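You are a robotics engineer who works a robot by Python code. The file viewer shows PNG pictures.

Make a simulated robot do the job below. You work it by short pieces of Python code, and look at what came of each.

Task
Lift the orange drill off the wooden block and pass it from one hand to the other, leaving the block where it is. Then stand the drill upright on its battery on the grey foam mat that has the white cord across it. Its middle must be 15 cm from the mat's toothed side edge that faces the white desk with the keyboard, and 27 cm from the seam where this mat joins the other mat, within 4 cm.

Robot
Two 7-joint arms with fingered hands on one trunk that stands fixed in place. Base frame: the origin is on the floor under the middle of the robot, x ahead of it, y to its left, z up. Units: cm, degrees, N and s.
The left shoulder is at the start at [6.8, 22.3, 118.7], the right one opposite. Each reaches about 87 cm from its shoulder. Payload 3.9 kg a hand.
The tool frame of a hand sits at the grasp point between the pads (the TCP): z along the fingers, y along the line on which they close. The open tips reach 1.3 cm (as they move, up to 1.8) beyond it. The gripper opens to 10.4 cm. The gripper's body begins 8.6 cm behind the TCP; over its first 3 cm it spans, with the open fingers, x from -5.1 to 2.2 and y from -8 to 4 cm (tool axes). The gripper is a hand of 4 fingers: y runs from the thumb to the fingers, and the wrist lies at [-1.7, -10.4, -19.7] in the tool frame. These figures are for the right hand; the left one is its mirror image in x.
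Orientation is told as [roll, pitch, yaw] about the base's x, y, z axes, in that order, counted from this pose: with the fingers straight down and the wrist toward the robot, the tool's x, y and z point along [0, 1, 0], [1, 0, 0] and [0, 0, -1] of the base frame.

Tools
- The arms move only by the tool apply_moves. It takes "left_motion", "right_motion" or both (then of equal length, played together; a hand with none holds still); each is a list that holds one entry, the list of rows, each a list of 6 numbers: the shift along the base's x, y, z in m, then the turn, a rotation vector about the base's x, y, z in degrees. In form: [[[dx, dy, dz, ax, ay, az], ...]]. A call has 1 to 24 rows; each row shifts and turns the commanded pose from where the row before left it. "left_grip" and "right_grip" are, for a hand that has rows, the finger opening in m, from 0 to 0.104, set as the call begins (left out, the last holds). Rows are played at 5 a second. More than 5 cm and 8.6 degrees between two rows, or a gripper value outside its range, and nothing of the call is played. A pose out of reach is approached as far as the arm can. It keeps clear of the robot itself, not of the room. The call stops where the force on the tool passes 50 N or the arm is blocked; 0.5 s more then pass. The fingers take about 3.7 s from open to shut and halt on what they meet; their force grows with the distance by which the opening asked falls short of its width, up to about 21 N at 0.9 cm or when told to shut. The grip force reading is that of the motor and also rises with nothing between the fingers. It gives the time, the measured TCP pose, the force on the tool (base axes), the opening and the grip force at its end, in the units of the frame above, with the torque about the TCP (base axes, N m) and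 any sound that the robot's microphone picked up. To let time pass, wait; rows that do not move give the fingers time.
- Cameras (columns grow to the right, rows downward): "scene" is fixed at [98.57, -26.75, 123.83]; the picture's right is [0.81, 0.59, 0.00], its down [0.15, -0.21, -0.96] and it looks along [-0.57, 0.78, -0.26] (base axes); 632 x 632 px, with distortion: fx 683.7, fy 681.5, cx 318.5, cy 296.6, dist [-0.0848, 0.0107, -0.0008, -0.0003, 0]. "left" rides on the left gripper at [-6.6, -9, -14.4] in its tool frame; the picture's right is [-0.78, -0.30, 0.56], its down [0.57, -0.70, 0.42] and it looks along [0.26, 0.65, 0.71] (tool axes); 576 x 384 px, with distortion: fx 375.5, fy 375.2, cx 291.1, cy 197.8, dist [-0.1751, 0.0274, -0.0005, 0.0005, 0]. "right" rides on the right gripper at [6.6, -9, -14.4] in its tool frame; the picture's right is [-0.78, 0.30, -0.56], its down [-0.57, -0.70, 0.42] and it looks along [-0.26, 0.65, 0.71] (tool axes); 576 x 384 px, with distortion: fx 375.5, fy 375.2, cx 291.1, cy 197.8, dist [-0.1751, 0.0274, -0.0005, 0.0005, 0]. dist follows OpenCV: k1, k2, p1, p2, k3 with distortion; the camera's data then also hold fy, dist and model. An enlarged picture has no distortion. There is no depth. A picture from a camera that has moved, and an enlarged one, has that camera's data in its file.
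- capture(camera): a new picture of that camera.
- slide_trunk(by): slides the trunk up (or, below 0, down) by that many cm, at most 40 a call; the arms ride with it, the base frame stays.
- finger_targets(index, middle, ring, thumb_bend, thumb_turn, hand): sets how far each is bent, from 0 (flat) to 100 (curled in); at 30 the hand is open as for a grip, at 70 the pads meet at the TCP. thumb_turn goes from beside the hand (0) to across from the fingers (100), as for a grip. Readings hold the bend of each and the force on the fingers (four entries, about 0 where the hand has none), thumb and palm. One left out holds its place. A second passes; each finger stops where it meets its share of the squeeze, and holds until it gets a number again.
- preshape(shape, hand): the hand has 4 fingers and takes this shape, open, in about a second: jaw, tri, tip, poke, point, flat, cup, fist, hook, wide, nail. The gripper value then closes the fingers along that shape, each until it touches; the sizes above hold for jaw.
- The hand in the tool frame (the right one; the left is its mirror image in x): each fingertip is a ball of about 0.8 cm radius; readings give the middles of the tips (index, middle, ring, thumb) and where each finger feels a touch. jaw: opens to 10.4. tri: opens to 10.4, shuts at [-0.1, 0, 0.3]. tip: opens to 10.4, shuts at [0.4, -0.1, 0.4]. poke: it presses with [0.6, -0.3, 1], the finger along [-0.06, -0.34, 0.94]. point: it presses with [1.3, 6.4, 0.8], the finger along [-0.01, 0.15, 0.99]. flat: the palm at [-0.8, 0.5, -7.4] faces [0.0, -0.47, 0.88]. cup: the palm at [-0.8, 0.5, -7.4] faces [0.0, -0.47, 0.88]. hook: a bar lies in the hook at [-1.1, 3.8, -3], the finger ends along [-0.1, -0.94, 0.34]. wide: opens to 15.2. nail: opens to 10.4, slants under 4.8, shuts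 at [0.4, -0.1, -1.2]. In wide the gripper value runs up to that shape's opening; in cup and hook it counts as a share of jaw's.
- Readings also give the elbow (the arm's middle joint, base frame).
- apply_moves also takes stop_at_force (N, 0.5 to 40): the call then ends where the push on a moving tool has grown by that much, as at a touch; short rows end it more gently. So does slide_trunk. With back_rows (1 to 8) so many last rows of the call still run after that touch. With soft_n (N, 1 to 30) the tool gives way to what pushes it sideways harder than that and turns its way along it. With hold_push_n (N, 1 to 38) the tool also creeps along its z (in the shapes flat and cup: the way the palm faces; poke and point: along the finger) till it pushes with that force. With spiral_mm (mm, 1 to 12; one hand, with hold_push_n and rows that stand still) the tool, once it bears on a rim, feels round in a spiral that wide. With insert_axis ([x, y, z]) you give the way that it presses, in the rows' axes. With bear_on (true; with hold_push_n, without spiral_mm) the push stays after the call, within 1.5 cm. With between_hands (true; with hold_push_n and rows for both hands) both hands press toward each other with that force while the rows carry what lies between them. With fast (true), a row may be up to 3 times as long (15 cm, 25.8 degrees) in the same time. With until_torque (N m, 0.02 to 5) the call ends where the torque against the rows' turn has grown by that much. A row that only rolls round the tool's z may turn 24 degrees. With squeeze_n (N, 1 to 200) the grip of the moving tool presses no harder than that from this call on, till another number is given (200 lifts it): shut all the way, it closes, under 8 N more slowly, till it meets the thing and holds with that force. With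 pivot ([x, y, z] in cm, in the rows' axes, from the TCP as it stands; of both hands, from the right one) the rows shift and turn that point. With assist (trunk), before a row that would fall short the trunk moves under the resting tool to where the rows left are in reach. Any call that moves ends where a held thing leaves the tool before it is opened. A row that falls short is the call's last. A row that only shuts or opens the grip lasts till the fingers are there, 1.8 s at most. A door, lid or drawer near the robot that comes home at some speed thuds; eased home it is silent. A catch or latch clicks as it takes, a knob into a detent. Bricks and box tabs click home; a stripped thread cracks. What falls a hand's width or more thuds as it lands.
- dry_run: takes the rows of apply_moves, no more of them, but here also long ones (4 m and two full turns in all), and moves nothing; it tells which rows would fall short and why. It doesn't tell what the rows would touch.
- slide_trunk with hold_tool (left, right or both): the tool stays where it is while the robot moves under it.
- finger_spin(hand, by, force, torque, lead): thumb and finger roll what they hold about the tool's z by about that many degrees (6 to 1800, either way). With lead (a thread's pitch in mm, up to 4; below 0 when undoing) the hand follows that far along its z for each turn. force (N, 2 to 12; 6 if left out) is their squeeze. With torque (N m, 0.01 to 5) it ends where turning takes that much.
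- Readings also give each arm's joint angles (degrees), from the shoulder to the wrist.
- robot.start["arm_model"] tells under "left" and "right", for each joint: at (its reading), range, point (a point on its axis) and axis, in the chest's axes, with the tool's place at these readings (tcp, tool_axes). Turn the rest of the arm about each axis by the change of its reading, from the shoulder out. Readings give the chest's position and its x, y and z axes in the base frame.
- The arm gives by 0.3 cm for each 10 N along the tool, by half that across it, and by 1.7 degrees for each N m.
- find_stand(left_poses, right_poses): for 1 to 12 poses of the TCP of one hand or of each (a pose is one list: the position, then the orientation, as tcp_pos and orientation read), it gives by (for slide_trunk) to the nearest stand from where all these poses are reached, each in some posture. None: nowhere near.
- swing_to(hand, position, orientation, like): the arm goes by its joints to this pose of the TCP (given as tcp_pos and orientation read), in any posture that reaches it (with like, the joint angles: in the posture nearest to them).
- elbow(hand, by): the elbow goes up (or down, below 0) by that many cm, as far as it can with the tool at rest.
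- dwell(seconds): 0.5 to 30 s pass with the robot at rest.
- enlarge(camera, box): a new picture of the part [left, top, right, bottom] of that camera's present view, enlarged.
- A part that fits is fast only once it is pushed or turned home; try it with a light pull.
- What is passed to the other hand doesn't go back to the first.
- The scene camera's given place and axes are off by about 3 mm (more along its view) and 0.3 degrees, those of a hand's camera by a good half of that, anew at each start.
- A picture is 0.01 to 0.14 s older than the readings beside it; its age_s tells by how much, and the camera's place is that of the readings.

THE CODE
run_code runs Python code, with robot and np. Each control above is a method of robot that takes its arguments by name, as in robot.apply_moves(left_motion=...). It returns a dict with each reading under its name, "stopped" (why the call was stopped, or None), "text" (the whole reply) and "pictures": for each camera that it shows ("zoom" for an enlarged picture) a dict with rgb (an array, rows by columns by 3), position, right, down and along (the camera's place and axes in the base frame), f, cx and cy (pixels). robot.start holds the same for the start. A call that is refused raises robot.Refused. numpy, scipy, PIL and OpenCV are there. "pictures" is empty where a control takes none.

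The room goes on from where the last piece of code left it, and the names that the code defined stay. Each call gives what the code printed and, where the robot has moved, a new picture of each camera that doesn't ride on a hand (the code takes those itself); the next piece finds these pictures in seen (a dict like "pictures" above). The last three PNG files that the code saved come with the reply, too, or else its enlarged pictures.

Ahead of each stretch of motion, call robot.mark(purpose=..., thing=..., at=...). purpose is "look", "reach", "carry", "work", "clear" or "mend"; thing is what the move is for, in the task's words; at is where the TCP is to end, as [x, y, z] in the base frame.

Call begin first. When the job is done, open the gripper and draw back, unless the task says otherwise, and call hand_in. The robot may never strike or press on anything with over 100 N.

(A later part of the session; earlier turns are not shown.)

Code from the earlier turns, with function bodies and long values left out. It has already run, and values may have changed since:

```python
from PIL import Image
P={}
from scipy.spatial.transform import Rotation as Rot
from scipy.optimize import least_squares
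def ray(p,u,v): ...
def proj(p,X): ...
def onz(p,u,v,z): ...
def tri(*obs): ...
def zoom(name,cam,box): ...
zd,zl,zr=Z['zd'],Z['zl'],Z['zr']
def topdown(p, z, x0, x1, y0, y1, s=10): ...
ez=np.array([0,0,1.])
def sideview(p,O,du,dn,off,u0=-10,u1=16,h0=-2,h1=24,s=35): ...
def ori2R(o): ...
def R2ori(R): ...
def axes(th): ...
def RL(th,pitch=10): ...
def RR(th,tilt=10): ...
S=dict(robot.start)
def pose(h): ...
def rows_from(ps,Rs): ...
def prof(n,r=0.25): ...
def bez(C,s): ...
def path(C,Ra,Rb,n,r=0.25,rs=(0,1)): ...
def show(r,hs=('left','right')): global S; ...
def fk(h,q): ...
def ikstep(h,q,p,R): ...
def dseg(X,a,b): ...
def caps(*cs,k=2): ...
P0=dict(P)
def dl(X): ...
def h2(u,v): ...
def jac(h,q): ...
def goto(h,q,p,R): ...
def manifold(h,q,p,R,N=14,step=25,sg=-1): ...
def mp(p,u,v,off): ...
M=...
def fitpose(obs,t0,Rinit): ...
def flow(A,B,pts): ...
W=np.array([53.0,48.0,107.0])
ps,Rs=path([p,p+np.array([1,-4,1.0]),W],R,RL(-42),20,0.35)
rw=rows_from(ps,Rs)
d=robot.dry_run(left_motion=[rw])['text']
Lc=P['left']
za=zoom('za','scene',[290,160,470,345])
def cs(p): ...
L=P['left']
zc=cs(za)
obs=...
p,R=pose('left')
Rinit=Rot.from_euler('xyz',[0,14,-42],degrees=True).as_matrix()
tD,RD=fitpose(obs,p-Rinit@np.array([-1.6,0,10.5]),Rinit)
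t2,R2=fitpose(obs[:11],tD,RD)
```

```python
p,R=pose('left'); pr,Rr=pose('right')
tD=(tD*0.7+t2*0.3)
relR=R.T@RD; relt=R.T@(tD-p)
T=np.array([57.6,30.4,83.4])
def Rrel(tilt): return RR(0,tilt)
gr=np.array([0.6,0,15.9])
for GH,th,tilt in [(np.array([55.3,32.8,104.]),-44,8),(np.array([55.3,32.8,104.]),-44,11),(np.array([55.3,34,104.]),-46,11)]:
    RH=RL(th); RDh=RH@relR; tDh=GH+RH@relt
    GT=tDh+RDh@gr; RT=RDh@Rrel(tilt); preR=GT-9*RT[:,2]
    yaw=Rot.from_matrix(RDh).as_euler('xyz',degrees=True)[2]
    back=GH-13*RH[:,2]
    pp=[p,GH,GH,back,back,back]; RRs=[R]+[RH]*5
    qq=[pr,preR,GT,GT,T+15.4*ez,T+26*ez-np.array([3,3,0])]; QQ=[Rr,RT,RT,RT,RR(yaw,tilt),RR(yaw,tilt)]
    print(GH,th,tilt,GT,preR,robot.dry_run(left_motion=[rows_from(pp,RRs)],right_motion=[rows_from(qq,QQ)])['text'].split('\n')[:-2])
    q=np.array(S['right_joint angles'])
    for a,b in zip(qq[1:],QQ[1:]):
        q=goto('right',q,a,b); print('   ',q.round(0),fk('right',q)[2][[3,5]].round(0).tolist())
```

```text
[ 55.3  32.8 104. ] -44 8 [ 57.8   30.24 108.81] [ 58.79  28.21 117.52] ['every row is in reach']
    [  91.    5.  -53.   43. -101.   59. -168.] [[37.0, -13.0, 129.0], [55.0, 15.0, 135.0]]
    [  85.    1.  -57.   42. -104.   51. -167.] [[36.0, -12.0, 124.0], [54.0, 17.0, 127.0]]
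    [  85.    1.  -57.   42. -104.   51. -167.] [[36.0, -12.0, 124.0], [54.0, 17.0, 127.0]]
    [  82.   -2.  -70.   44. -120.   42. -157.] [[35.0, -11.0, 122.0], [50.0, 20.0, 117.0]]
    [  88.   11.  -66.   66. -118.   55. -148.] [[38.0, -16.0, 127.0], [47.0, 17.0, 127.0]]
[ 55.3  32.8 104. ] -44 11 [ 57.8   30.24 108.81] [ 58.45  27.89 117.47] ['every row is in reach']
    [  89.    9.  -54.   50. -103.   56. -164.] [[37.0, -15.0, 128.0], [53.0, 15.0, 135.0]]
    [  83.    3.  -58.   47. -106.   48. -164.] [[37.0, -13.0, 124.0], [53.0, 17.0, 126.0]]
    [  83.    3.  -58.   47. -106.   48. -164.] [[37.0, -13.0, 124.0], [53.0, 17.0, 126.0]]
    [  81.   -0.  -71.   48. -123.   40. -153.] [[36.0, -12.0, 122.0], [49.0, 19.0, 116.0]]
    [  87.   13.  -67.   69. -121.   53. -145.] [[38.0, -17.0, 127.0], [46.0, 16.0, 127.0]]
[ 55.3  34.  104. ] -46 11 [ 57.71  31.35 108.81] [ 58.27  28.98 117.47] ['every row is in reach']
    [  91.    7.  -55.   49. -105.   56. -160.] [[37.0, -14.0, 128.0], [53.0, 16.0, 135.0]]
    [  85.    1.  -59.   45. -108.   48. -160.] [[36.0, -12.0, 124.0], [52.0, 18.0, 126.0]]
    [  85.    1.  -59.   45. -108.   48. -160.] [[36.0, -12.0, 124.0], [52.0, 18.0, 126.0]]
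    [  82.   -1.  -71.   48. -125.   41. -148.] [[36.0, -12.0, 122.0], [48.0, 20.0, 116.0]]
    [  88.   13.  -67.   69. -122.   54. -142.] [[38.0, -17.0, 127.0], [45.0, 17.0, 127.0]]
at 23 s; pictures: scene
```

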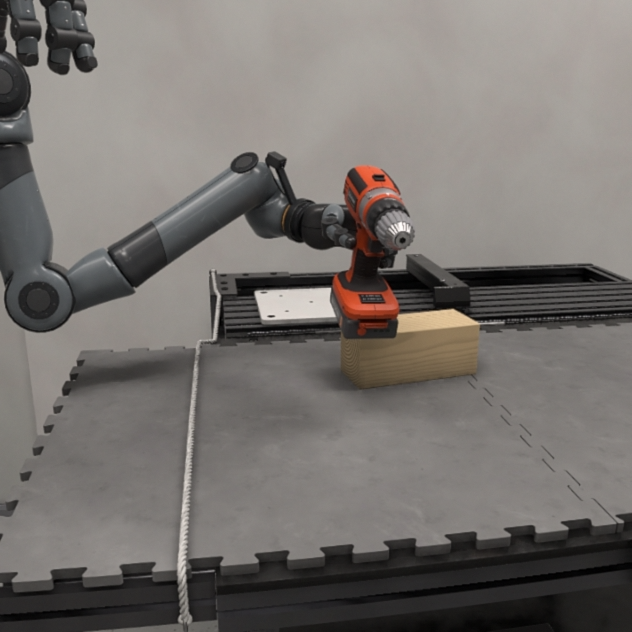

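```python
GH=np.array([55.3,33.3,104.]); th=-46; tilt=10
RH=RL(th); RDh=RH@relR; tDh=GH+RH@relt
GT=tDh+RDh@gr; RT=RDh@Rrel(tilt); preR=GT-8.5*RT[:,2]
ps,Rs=path([p,GH],R,RH,18,0.35)
qs,Qs=path([pr,preR-7*RT[:,2],preR],Rr,RT,18,0.3)
rl,rr=rows_from(ps,Rs),rows_from(qs,Qs)
d=robot.dry_run(left_motion=[rl],right_motion=[rr])['text']; print(d)
if d.startswith('every'):
    Lc=P['left']
    robot.mark(purpose='carry',thing='orange drill',at=[float(v) for v in GH])
    show(robot.apply_moves(left_motion=[rl],right_motion=[rr],right_grip=0.09))
    caps('left','right'); print(flow(Lc,P['left'],[(430,250),(333,286),(330,120),(420,160)]))
    za=zoom('za','scene',[190,130,450,390])
```

```text
every row is in reach
left fingertips at the last pose, as now bent (base frame): [[57.2, 34.4, 104.9], [56.9, 34.7, 102.9], [56.4, 35.2, 101.0], [53.7, 31.5, 104.1]]
right fingertips at the last pose, as now bent (base frame): [[61.9, 33.1, 117.7], [63.5, 31.5, 117.1], [65.1, 29.7, 116.9], [53.8, 24.4, 116.3]]
t 27.4 stopped None
  left_tcp_pos [55.29, 33.41, 104.02]
  left_orientation [-80.0, 0.3, 44.2]
  left_force [-0.6, -0.4, -8.9]
  left_torque [0.12, 0.1, 0.01]
  left_opening 2.64
  left_grip_force 20.9
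  left_shape jaw
  left_bend [60.0, 60.0, 60.0, 60.0, 100.0]
  left_finger forces [12.1, 6.1, 2.3, 0.0, 20.1, 0.0]
  left_fingertips [[-0.86, 2.09, 0.42], [1.15, 2.11, 0.44], [3.09, 2.07, 0.02], [-0.03, -2.39, 0.23]]
  left_touch [[-0.86, 1.65, 0.41], [1.09, 1.61, 0.33], [3.07, 1.49, 0.02], [-0.01, -1.88, 0.21]]
  left_joint angles [-15.9, 12.3, 13.4, 124.8, 47.6, -33.9, 55.4]
  left_elbow [1.49, 28.76, 99.1]
  right_tcp_pos [58.32, 28.15, 116.94]
  right_orientation [13.6, -6.3, 41.0]
  right_force [0.7, -0.5, -0.2]
  right_torque [0.0, -0.04, -0.02]
  right_opening 9.04
  right_grip_force 0.1
  right_shape jaw
  right_bend [35.0, 35.0, 35.0, 34.0, 98.0]
  right_finger forces [0.0, 0.1, 0.0, 0.1, 0.0, 0.0]
  right_fingertips [[1.22, 5.34, 0.37], [-1.1, 5.35, 0.39], [-3.38, 5.32, 0.04], [-0.04, -5.46, 0.32]]
  right_joint angles [89.7, 8.0, -54.3, 50.0, -104.8, 57.1, -160.4]
  right_elbow [37.31, -14.55, 128.02]
  left joints allow a turn about the tool's z of [10.0, -130.0]
  right joints allow a turn about the tool's z of [50.0, 0.0]
  trunk travel left (down, up) [-71.9, 22.1]
  chest position [0.12, 0.0, 126.58]
[[ -0.12   0.24]
 [-14.93  13.79]
 [  1.13   0.24]
 [  0.23   0.23]]
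za (632, 632, 3) {'position': array([ 98.57, -26.75, 123.83]), 'right': array([0.81, 0.59, 0.  ]), 'down': array([ 0.15, -0.21, -0.96]), 'along': array([-0.57,  0.78, -0.26]), 'f': 1645.0, 'cx': 312.1, 'cy': 405.1, 'age_s': 0.038}
at 27 s; pictures: scene, left.png, right.png, za.png
```

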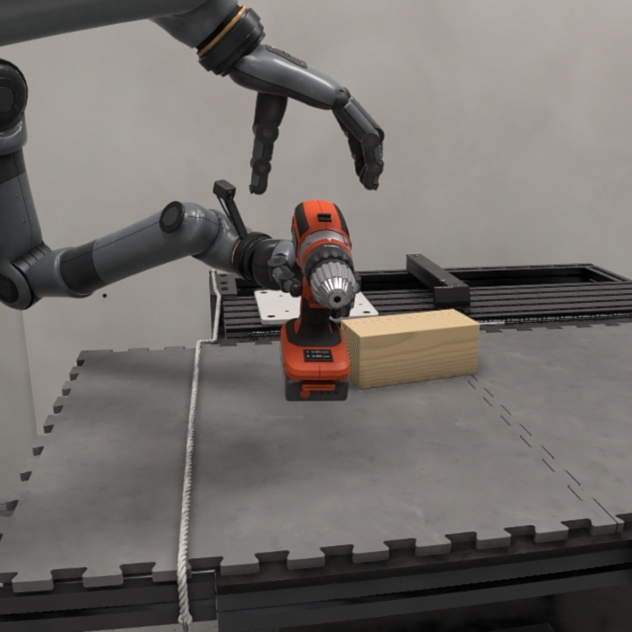

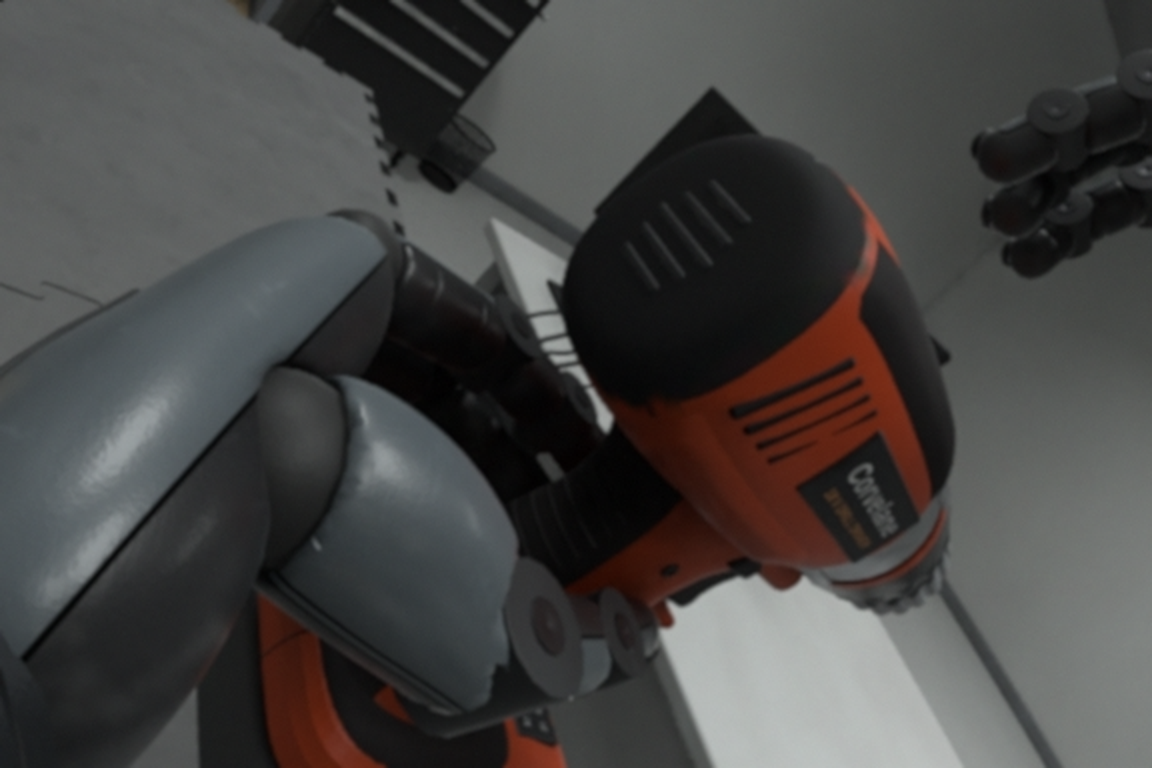

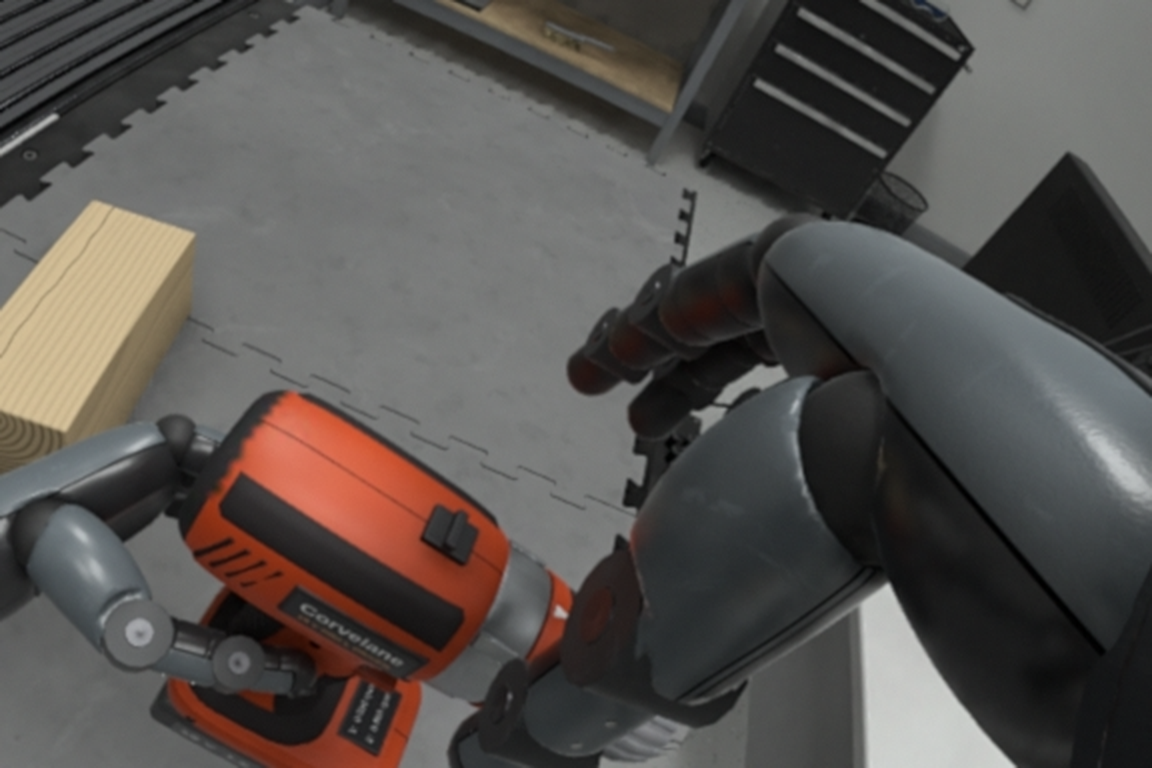

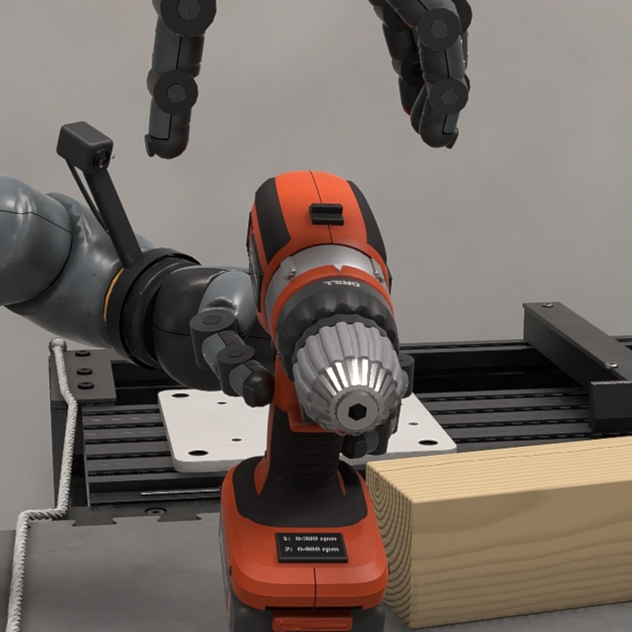

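```python
Rc=P['right']; zc=cs(za)
p,R=pose('left'); pr,Rr=pose('right')
tP=p+R@relt; RP=R@relR; print('pred',tP,Rot.from_matrix(RP).as_euler('xyz',degrees=True))
obs=[('tip',zc,358,412),('gear',zc,326,207),('l1',zc,278,560),('l2',zc,276,534),('l3',zc,347,559),
 ('gear',Rc,*h2(456,531)),('p1',Rc,*h2(297,587)),('p2',Rc,*h2(430,660)),('p3',Rc,*h2(402,679)),('p4',Rc,*h2(278,606)),('l1',Rc,*h2(374,756)),('l2',Rc,*h2(338,733)),('l3',Rc,*h2(403,693))]
def fitpose(obs,t0,Rinit):
    def f(x):
        R=Rot.from_rotvec(x[3:]).as_matrix()@Rinit
        return np.concatenate([(proj(p,x[:3]+R@M[k])[0]-np.array([u,v]))*np.linalg.norm(t0+10*ez-p['position'])/p['f'] for k,p,u,v in obs])
    s=least_squares(f,np.r_[t0,0,0,0]); R=Rot.from_rotvec(s.x[3:]).as_matrix()@Rinit
    print('rms cm',np.sqrt(np.mean(s.fun**2)).round(3),'t',s.x[:3],'rpy',Rot.from_matrix(R).as_euler('xyz',degrees=True)); return s.x[:3],R
tD,RD=fitpose(obs,tP,RP)
print('grip',tD+RD@gr,tP+RP@gr,GT)
print('ring tip px',proj(zc,pr+np.array(S['right_fingertips'])@Rr.T))
Image.fromarray(topdown(Rc,83.4,30,110,15,95,10)).save('a.png')
print('block corners',[onz(Rc,*h2(*uv),91.7) for uv in [(195,234),(95,201),(63,432)]])
sc=cs(P0['scene']); print([onz(cs(zd),*uv,91.7) for uv in [(514,411),(438,371),(171,450)]])
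print(tri((Rc,*h2(190,316)),(cs(zd),506,555)),tri((Rc,*h2(195,234)),(cs(zd),514,411)))
Image.fromarray(topdown(sc,83.4,30,110,-5,75,10)).save('b.png')
```

```text
pred [54.02 33.28 93.56] [ -3.66  13.75 -47.02]
rms cm 0.208 t [54.52 33.24 93.75] rpy [ -3.19  14.01 -48.9 ]
grip [ 58.1   30.48 109.  ] [ 57.73  30.79 108.83] [ 57.71  30.65 108.81]
ring tip px [[428.22 104.51]
 [438.29 123.53]
 [447.38 134.62]
 [172.9  144.85]]
block corners [array([60.23, 69.09, 91.7 ]), array([53.63, 73.92, 91.7 ]), array([48.58, 53.17, 91.7 ])]
[array([59.98, 68.72, 91.7 ]), array([53.39, 73.26, 91.7 ]), array([48.48, 52.38, 91.7 ])]
(array([60.06, 68.65, 83.37]), [0.05, 0.05]) (array([60.08, 68.76, 91.82]), [0.16, 0.16])
at 27 s; pictures: a.png, b.png
```

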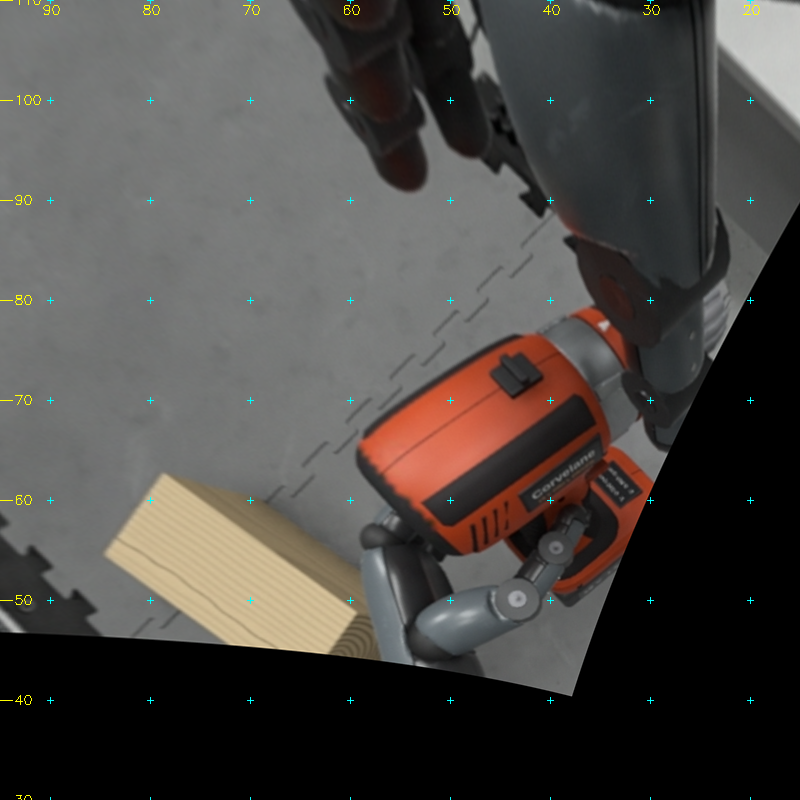

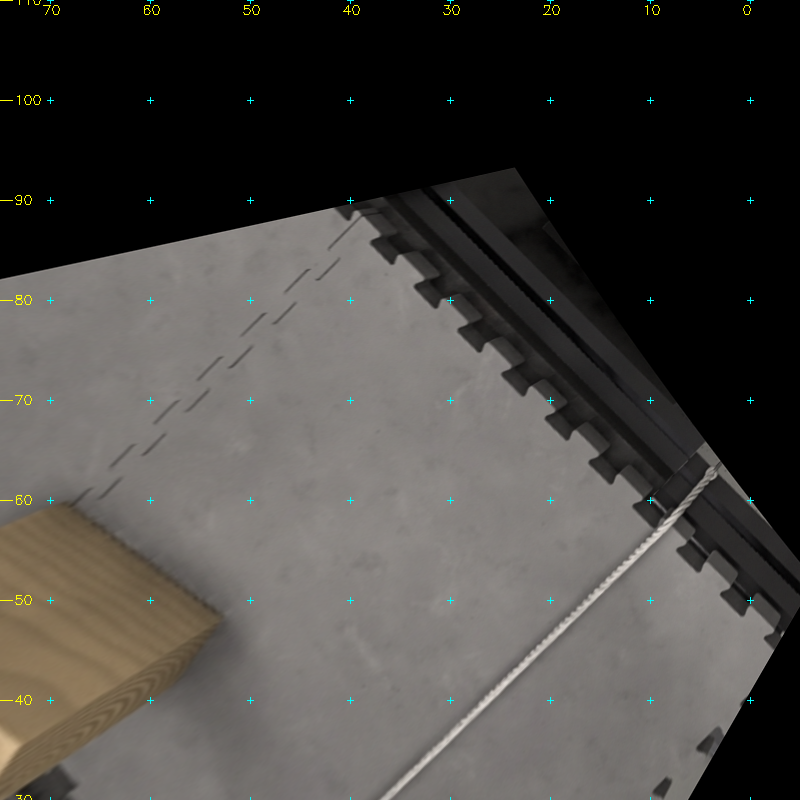

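```python
GT=np.array([57.95,30.65,108.85])
qs,Qs=path([pr,GT],Rr,RT,8,0.3)
rr=rows_from(qs,Qs)
d=robot.dry_run(right_motion=[rr])['text']; print(d)
if d.startswith('every'):
    robot.mark(purpose='reach',thing='orange drill',at=[float(v) for v in GT])
    show(robot.apply_moves(right_motion=[rr]))
    caps('left','right')
    za=zoom('za','scene',[220,160,420,360])
```

```text
every row is in reach
right fingertips at the last pose, as now bent (base frame): [[61.1, 35.2, 109.5], [62.6, 33.6, 108.9], [64.1, 31.9, 108.8], [53.9, 27.3, 108.0]]
t 29.5 stopped None
  left_tcp_pos [55.3, 33.41, 104.01]
  left_orientation [-80.0, 0.3, 44.2]
  left_force [-1.3, -0.1, -8.8]
  left_torque [0.17, 0.09, -0.03]
  left_opening 2.63
  left_grip_force 20.8
  left_shape jaw
  left_bend [60.0, 60.0, 59.0, 60.0, 100.0]
  left_finger forces [12.1, 6.3, 1.8, 0.0, 19.7, 0.0]
  left_fingertips [[-0.86, 2.09, 0.42], [1.15, 2.11, 0.44], [3.01, 2.21, 0.02], [-0.03, -2.39, 0.23]]
  left_touch [[-0.88, 1.63, 0.4], [1.17, 1.58, 0.4], [3.09, 1.52, -0.05], [-0.01, -1.8, 0.24]]
  left_joint angles [-15.9, 12.3, 13.4, 124.8, 47.6, -33.9, 55.4]
  left_elbow [1.49, 28.76, 99.1]
  right_tcp_pos [57.8, 30.64, 108.9]
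  right_orientation [14.2, -6.6, 41.5]
  right_force [-0.2, 0.3, -0.3]
  right_torque [-0.02, 0.01, -0.03]
  right_opening 9.04
  right_grip_force 0.0
  right_shape jaw
  right_bend [35.0, 35.0, 35.0, 34.0, 98.0]
  right_finger forces [0.1, 0.0, 0.0, 0.1, 0.0, 0.1]
  right_fingertips [[1.22, 5.34, 0.37], [-1.1, 5.35, 0.39], [-3.38, 5.32, 0.04], [-0.04, -5.46, 0.32]]
  right_joint angles [84.6, 2.1, -58.4, 44.9, -106.8, 48.9, -162.1]
  right_elbow [36.37, -12.3, 124.49]
  right joints allow a turn about the tool's z of [40.0, 0.0]
  trunk travel left (down, up) [-71.9, 22.1]
  chest position [0.12, 0.0, 126.58]
za (632, 632, 3) {'position': array([ 98.57, -26.75, 123.83]), 'right': array([0.81, 0.59, 0.  ]), 'down': array([ 0.15, -0.21, -0.96]), 'along': array([-0.57,  0.78, -0.26]), 'f': 2144.3, 'cx': 311.1, 'cy': 431.7, 'age_s': 0.026}
at 29 s; pictures: scene, left.png, right.png, za.png
```

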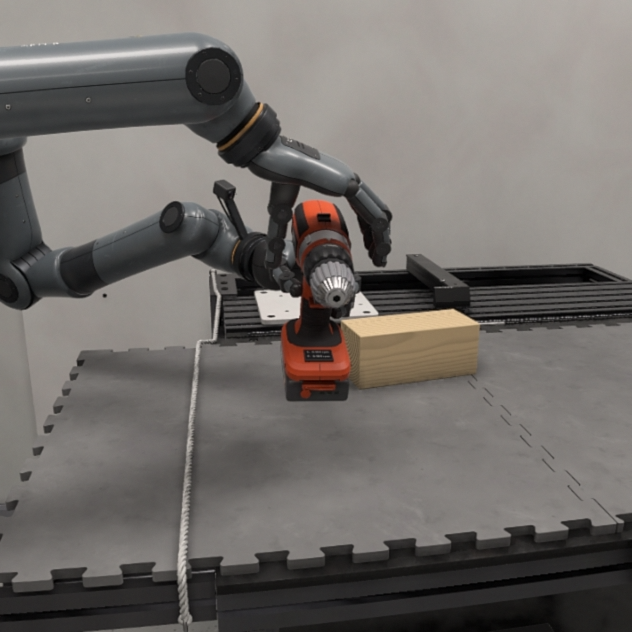

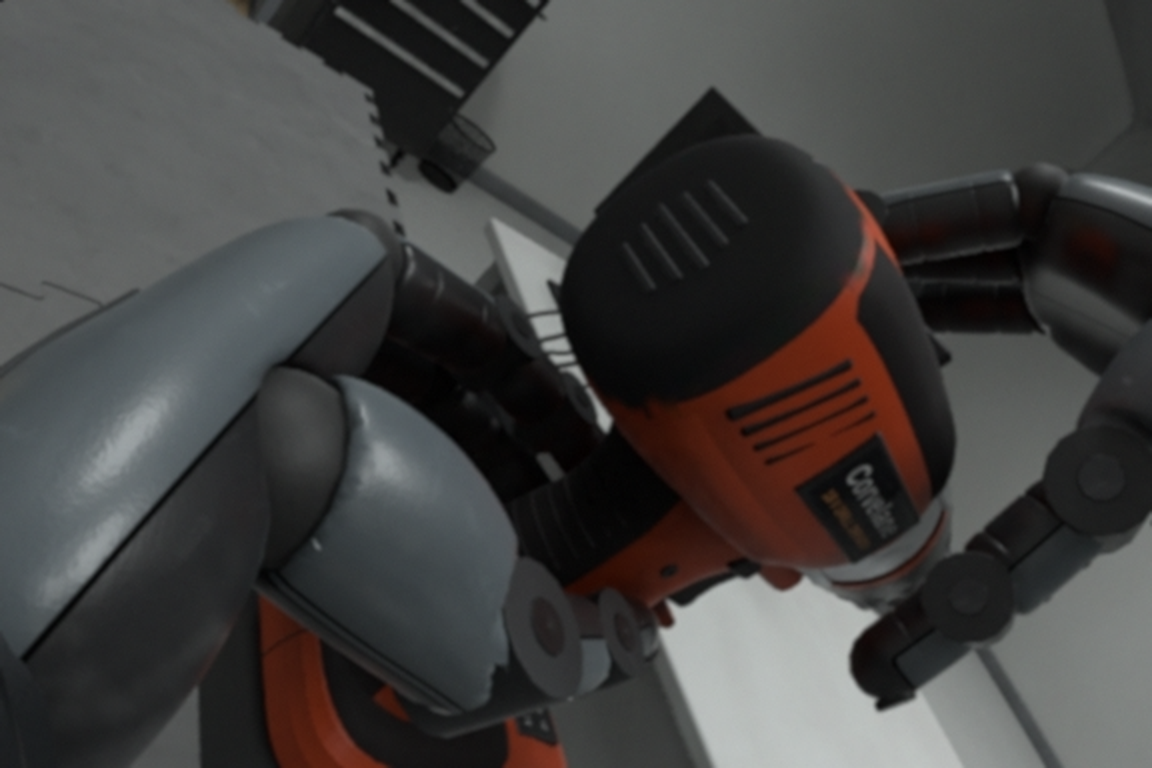

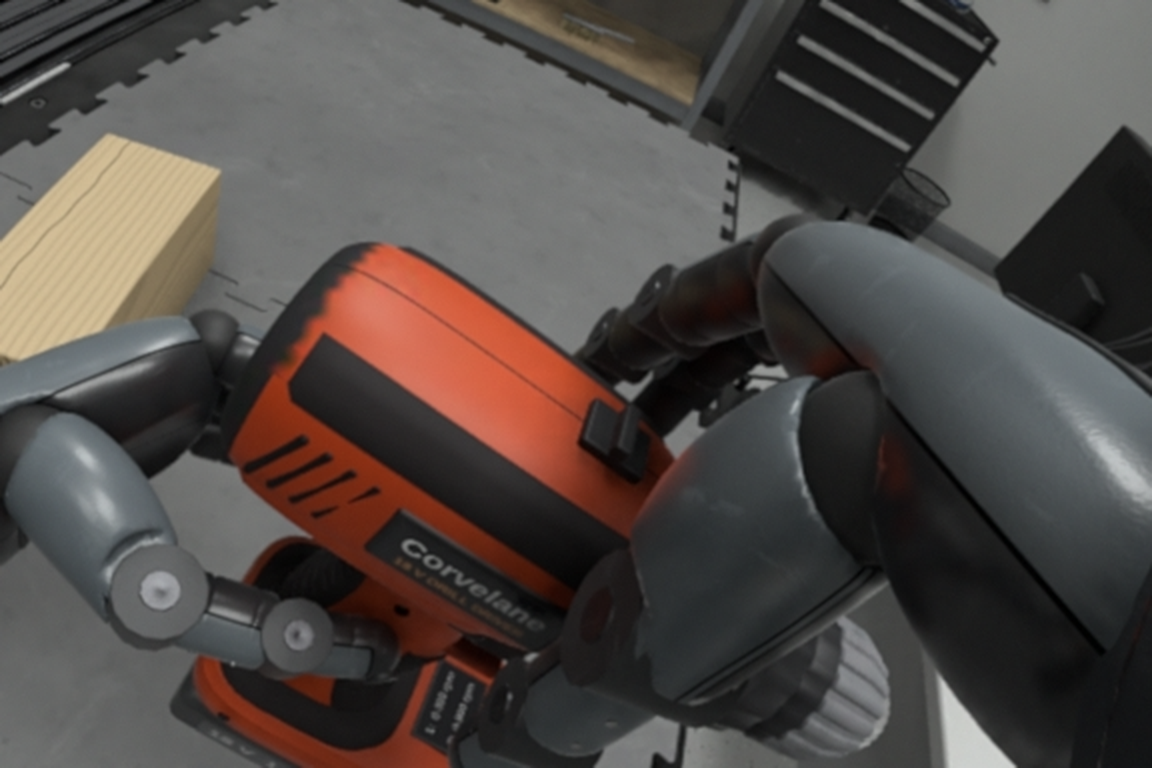

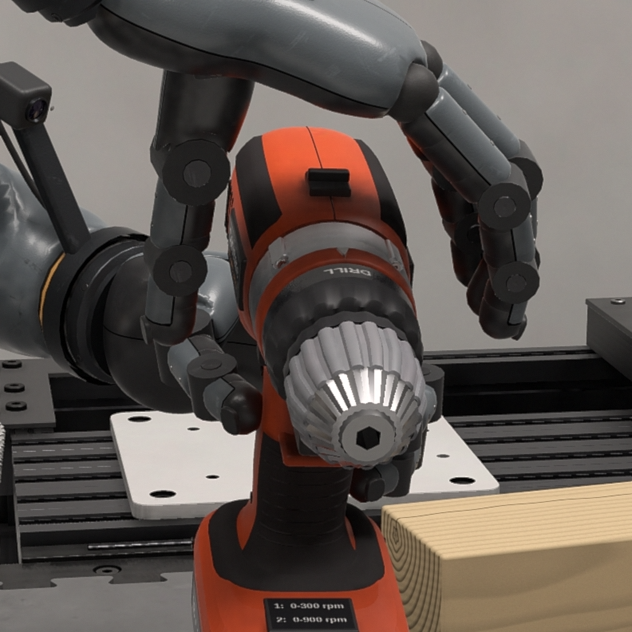

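```python
show(robot.apply_moves(right_motion=[[[0]*6]*2],right_grip=0.0))
caps('left','right')
za=zoom('za','scene',[220,160,420,360])
pr,Rr=pose('right')
print([RD.T@(pr+Rr@np.array(c)-tD) for c in S['right_touch'] if c is not None and len(c)==3])
```

```text
t 32.2 stopped None
  left_tcp_pos [55.27, 33.39, 104.05]
  left_orientation [-80.0, -0.1, 44.2]
  left_force [-1.4, -0.3, -7.6]
  left_mean force [-0.59, -0.31, -8.75]
  left_torque [0.16, 0.0, -0.08]
  left_opening 2.56
  left_grip_force 21.4
  left_shape jaw
  left_bend [60.0, 60.0, 60.0, 60.0, 100.0]
  left_finger forces [9.9, 6.0, 2.9, 0.0, 20.1, 0.0]
  left_fingertips [[-0.85, 2.04, 0.35], [1.15, 2.11, 0.44], [3.07, 2.12, 0.12], [-0.03, -2.39, 0.23]]
  left_touch [[-0.92, 1.46, 0.41], [1.06, 1.44, 0.39], [3.11, 1.64, 0.02], [0.03, -1.87, 0.23]]
  left_joint angles [-16.0, 12.5, 13.4, 124.8, 48.0, -33.7, 55.2]
  left_elbow [1.19, 29.37, 99.17]
  right_tcp_pos [57.8, 30.67, 108.87]
  right_orientation [14.1, -6.7, 41.5]
  right_force [1.6, 0.0, -0.1]
  right_mean force [0.46, 0.2, 0.03]
  right_torque [-0.02, -0.01, 0.04]
  right_opening 4.51
  right_grip_force 20.7
  right_shape jaw
  right_bend [53.0, 54.0, 55.0, 54.0, 100.0]
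  right_finger forces [10.4, 7.9, 3.4, 0.0, 20.3, 0.0]
  right_fingertips [[0.91, 2.94, 0.4], [-1.18, 2.86, 0.35], [-3.15, 2.8, -0.06], [-0.01, -3.54, 0.38]]
  right_touch [[0.99, 2.42, 0.29], [-1.03, 2.39, 0.3], [-3.14, 2.16, -0.02], [0.03, -3.02, 0.21]]
  right_joint angles [84.6, 2.0, -58.4, 44.8, -106.8, 48.9, -162.2]
  right_elbow [36.37, -12.3, 124.49]
  right joints allow a turn about the tool's z of [40.0, 0.0]
  trunk travel left (down, up) [-71.9, 22.1]
  chest position [0.12, 0.0, 126.58]
za (632, 632, 3) {'position': array([ 98.57, -26.75, 123.83]), 'right': array([0.81, 0.59, 0.  ]), 'down': array([ 0.15, -0.21, -0.96]), 'along': array([-0.57,  0.78, -0.26]), 'f': 2144.3, 'cx': 311.1, 'cy': 431.7, 'age_s': 0.016}
[array([-0.77,  2.31, 15.8 ]), array([ 1.25,  2.35, 15.79]), array([ 3.37,  2.14, 16.07]), array([ 0.38, -3.03, 14.97])]
at 32 s; pictures: scene, left.png, right.png, za.png
```

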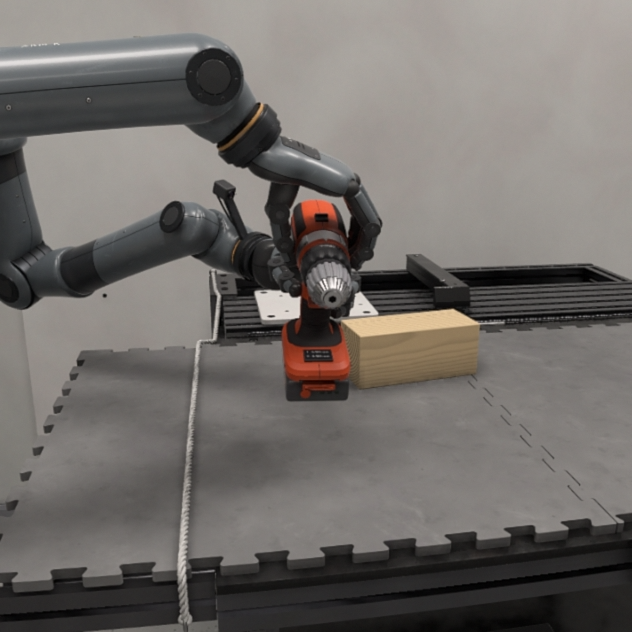

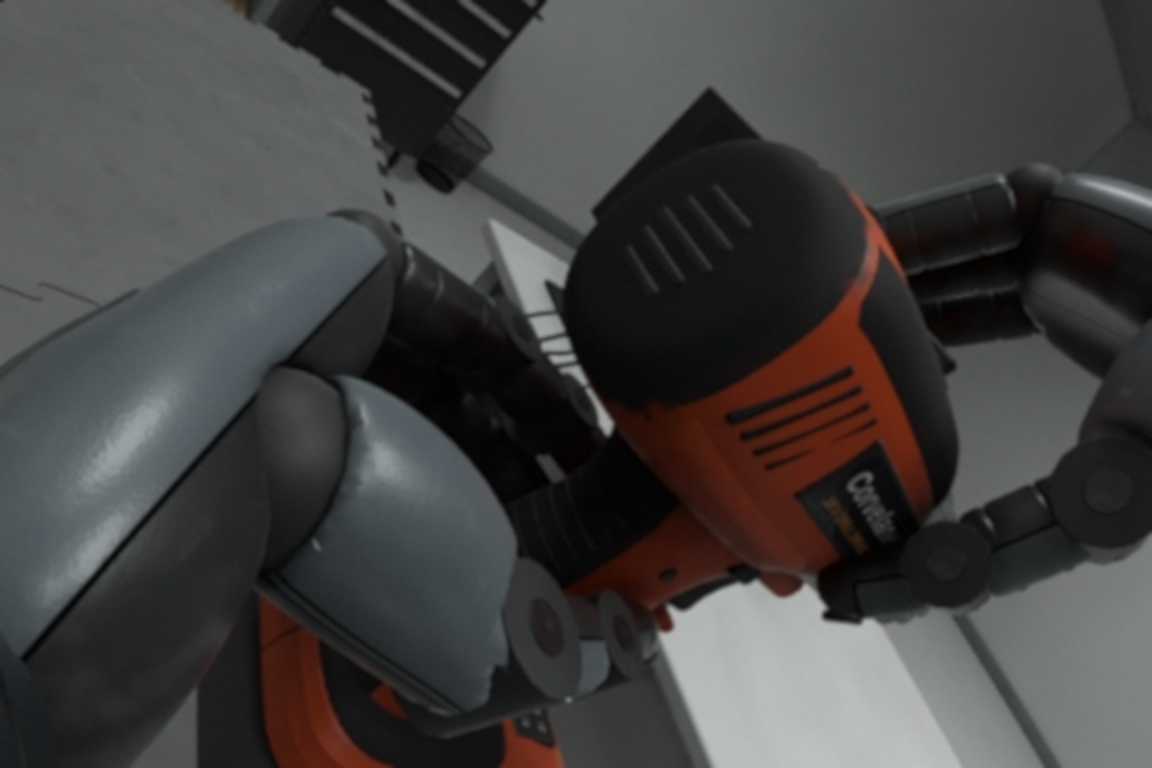

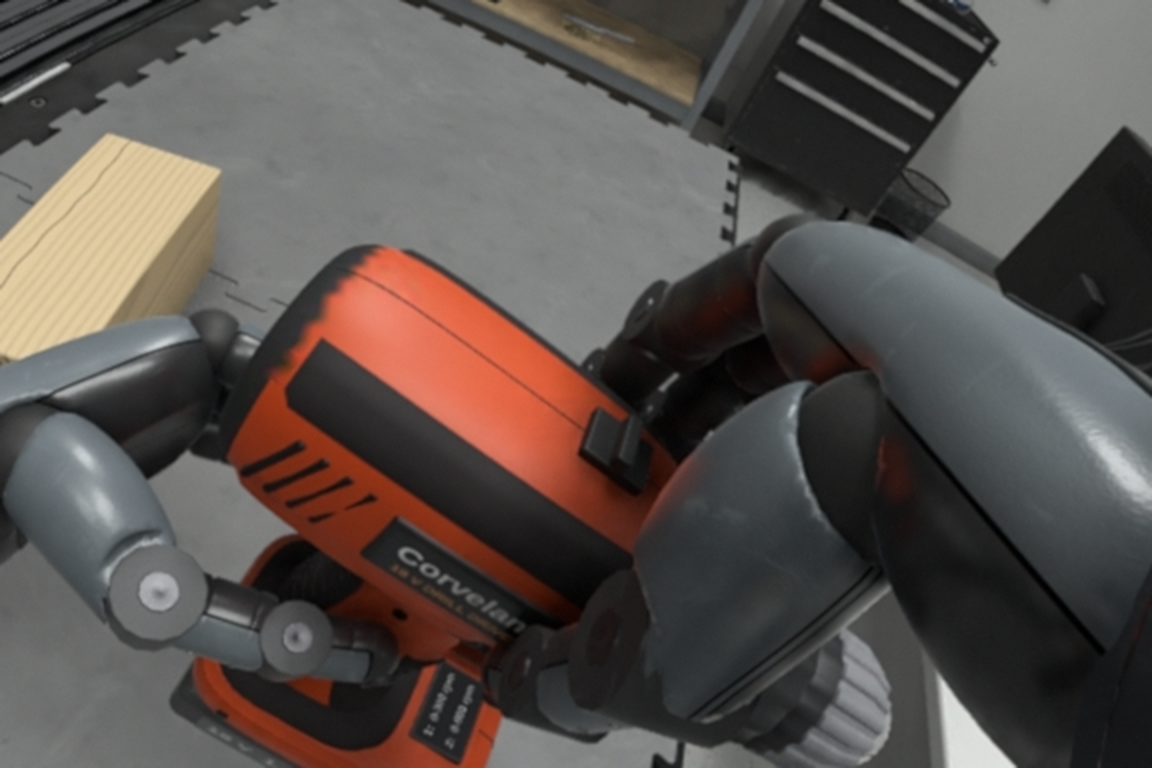

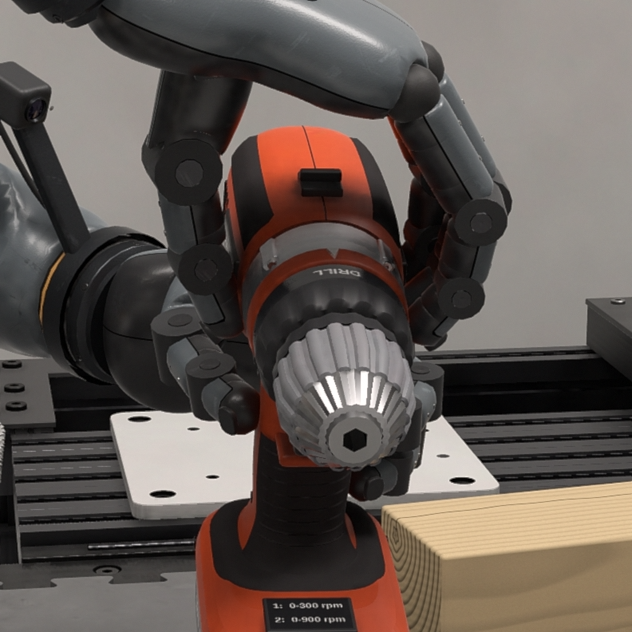

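```python
p,R=pose('left'); uh=axes(th)[0]
back=p-14*uh+1.0*ez
robot.mark(purpose='clear',thing='orange drill',at=[float(v) for v in back])
Rprev=P['right']
show(robot.apply_moves(left_motion=[[[0]*6]],left_grip=0.085))
if S['right_force'][2]<-6 and S['left_opening']>6.5 and max(S['left_finger forces'])<1:
    p,R=pose('left')
    ps,Rs=path([p,back],R,R,8,0.3); rl=rows_from(ps,Rs)
    d=robot.dry_run(left_motion=[rl])['text']; print(d)
    if d.startswith('every'): show(robot.apply_moves(left_motion=[rl]))
caps('left','right')
za=zoom('za','scene',[210,185,430,405])
```

```text
t 33.8 stopped None
  left_tcp_pos [55.3, 33.41, 104.05]
  left_orientation [-80.0, 0.0, 44.2]
  left_force [0.0, 0.3, 0.1]
  left_mean force [-0.18, -0.5, -1.92]
  left_torque [0.01, -0.02, -0.02]
  left_opening 8.57
  left_grip_force 0.2
  left_shape jaw
  left_bend [37.0, 38.0, 38.0, 38.0, 99.0]
  left_finger forces [0.0, 0.1, 0.1, 0.1, 0.0, 0.0]
  left_fingertips [[-1.12, 4.96, 0.37], [1.13, 5.0, 0.43], [3.35, 4.95, 0.05], [0.01, -5.19, 0.31]]
  left_joint angles [-15.9, 12.5, 13.4, 124.7, 48.0, -33.8, 55.2]
  left_elbow [1.19, 29.37, 99.17]
  right_tcp_pos [57.85, 30.8, 108.64]
  right_orientation [13.9, -6.6, 41.5]
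  right_force [-0.7, -0.2, -3.4]
  right_mean force [0.44, 0.38, -2.05]
  right_torque [-0.05, -0.12, 0.03]
  right_opening 4.36
  right_grip_force 21.2
  right_shape jaw
  right_bend [54.0, 55.0, 55.0, 54.0, 100.0]
  right_finger forces [10.4, 7.6, 2.9, 0.0, 21.3, 0.1]
  right_fingertips [[0.92, 2.82, 0.39], [-1.02, 2.68, 0.39], [-3.3, 2.76, 0.0], [-0.05, -3.6, 0.29]]
  right_touch [[0.97, 2.39, 0.36], [-1.01, 2.24, 0.29], [-3.13, 2.24, -0.11], [-0.01, -3.05, 0.35]]
  right_joint angles [84.5, 1.9, -58.6, 44.9, -107.1, 48.7, -161.9]
  right_elbow [36.36, -12.5, 124.34]
  left joints allow a turn about the tool's z of [10.0, -130.0]
  trunk travel left (down, up) [-71.9, 22.1]
  chest position [0.12, 0.0, 126.58]
za (632, 632, 3) {'position': array([ 98.57, -26.75, 123.83]), 'right': array([0.81, 0.59, 0.  ]), 'down': array([ 0.15, -0.21, -0.96]), 'along': array([-0.57,  0.78, -0.26]), 'f': 1948.6, 'cx': 311.4, 'cy': 320.4, 'age_s': 0.02}
at 34 s; pictures: scene, left.png, right.png, za.png
```

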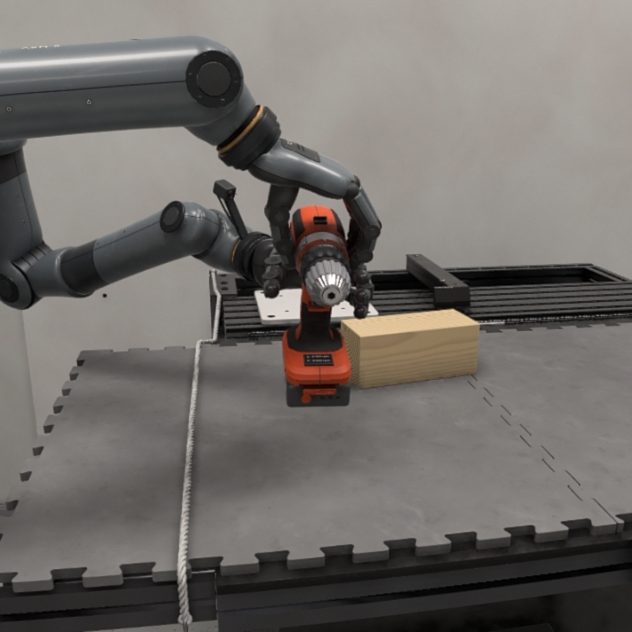

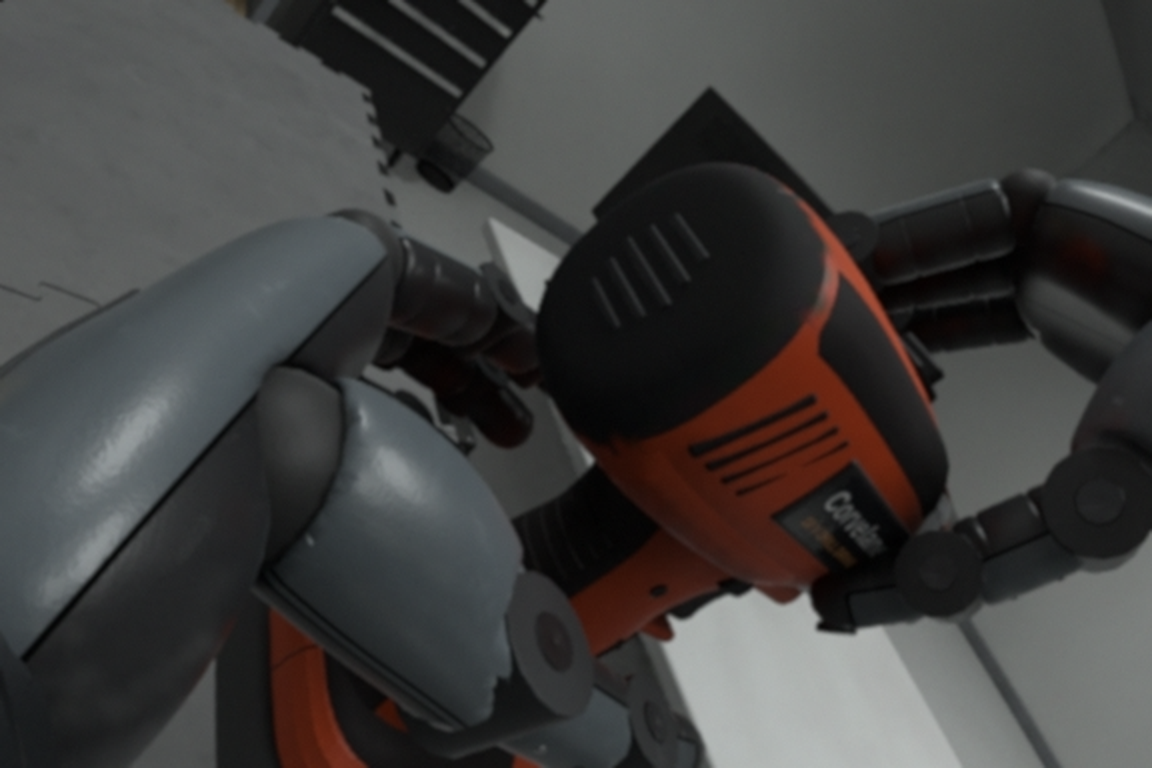

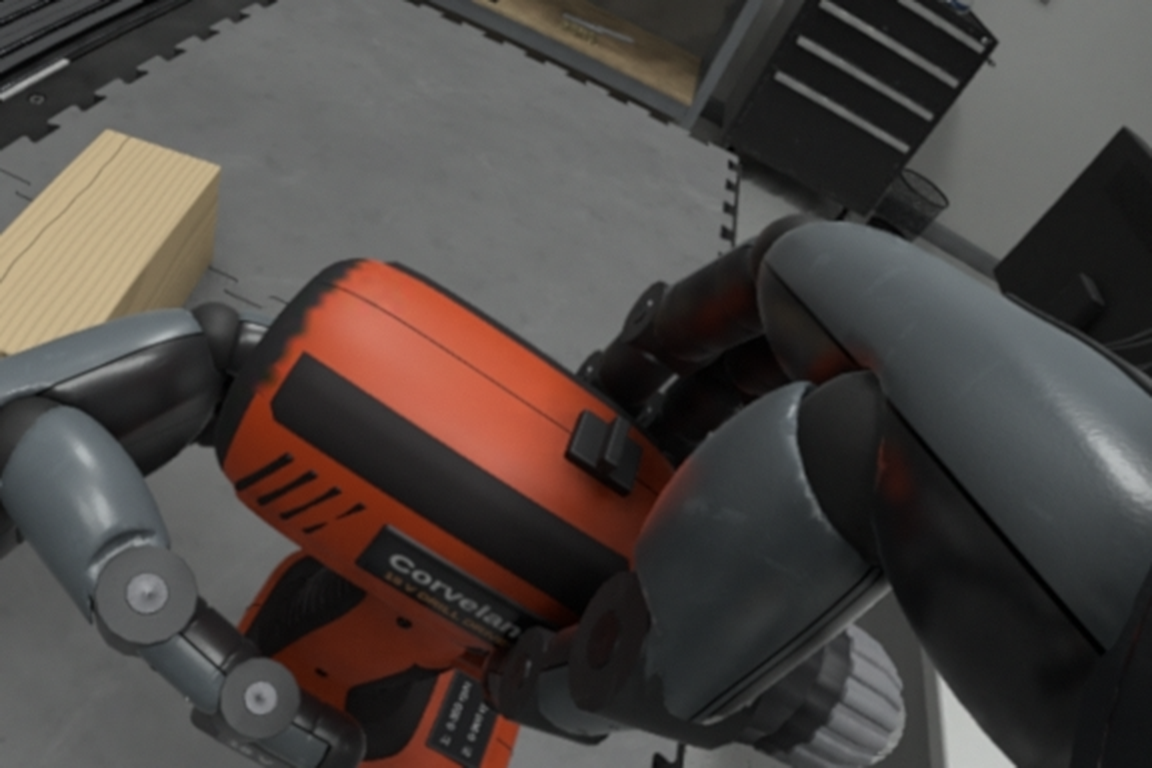

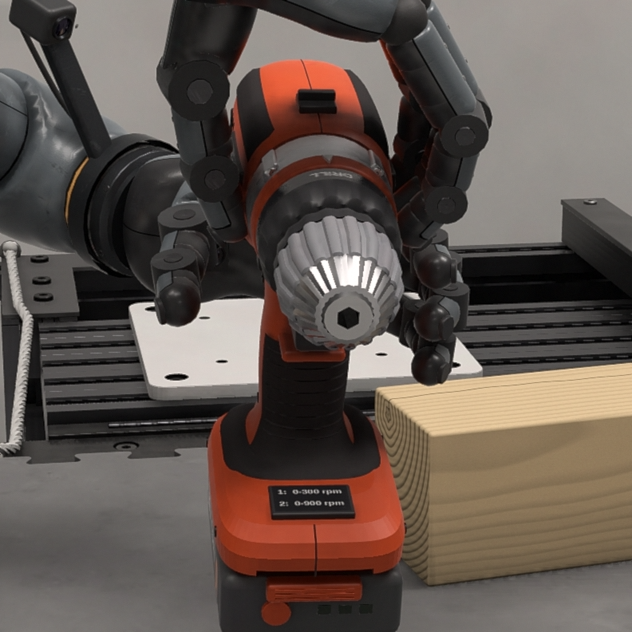

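```python
p,R=pose('left')
back=p-14*uh+0.5*ez
ps,Rs=path([p,back],R,R,9,0.35); rl=rows_from(ps,Rs)
d=robot.dry_run(left_motion=[rl])['text']; print(d)
Rprev=P['right']
if d.startswith('every'):
    robot.mark(purpose='clear',thing='orange drill',at=[float(v) for v in back])
    show(robot.apply_moves(left_motion=[rl]))
caps('left','right')
print(flow(Rprev,P['right'],[(145,245),(200,285),(300,225),(230,360)]))
za=zoom('za','scene',[205,190,435,420])
```

```text
every row is in reach
left fingertips at the last pose, as now bent (base frame): [[49.6, 46.5, 105.6], [49.3, 46.8, 103.4], [48.7, 47.3, 101.2], [42.0, 39.6, 104.5]]
t 35.9 stopped None
  left_tcp_pos [45.59, 43.37, 104.44]
  left_orientation [-80.0, 0.0, 44.2]
  left_force [0.2, 0.1, 0.3]
  left_torque [-0.01, -0.01, 0.04]
  left_opening 8.48
  left_grip_force 0.0
  left_shape jaw
  left_bend [37.0, 38.0, 38.0, 38.0, 99.0]
  left_finger forces [0.0, 0.0, 0.0, 0.0, 0.1, 0.0]
  left_fingertips [[-1.12, 4.96, 0.37], [1.13, 5.0, 0.43], [3.35, 4.95, 0.05], [-0.04, -5.06, 0.33]]
  left_joint angles [-32.0, 23.3, 31.4, 126.4, 86.7, -34.8, 36.8]
  left_elbow [-7.02, 34.38, 103.96]
  right_tcp_pos [57.85, 30.8, 108.63]
  right_orientation [13.9, -6.6, 41.5]
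  right_force [-0.3, -0.5, -2.7]
  right_torque [-0.04, -0.09, -0.02]
  right_opening 4.3
  right_grip_force 21.1
  right_shape jaw
  right_bend [54.0, 55.0, 55.0, 54.0, 100.0]
  right_finger forces [10.5, 7.7, 2.8, 0.0, 21.6, 0.0]
  right_fingertips [[0.92, 2.82, 0.39], [-1.02, 2.68, 0.39], [-3.3, 2.76, 0.0], [-0.05, -3.6, 0.29]]
  right_touch [[0.96, 2.48, 0.29], [-1.02, 2.2, 0.31], [-3.04, 2.17, -0.12], [0.03, -3.11, 0.32]]
  right_joint angles [84.5, 1.9, -58.6, 44.9, -107.1, 48.7, -161.9]
  right_elbow [36.36, -12.5, 124.34]
  left joints allow a turn about the tool's z of [190.0, -170.0]
  trunk travel left (down, up) [-71.9, 22.1]
  chest position [0.12, 0.01, 126.58]
[[-0.14 -0.17]
 [-0.2  -0.18]
 [ 0.11  0.08]
 [ 0.13 -0.04]]
za (632, 632, 3) {'position': array([ 98.57, -26.75, 123.83]), 'right': array([0.81, 0.59, 0.  ]), 'down': array([ 0.15, -0.21, -0.96]), 'along': array([-0.57,  0.78, -0.26]), 'f': 1863.1, 'cx': 311.7, 'cy': 292.4, 'age_s': 0.025}
at 36 s; pictures: scene, left.png, right.png, za.png
```

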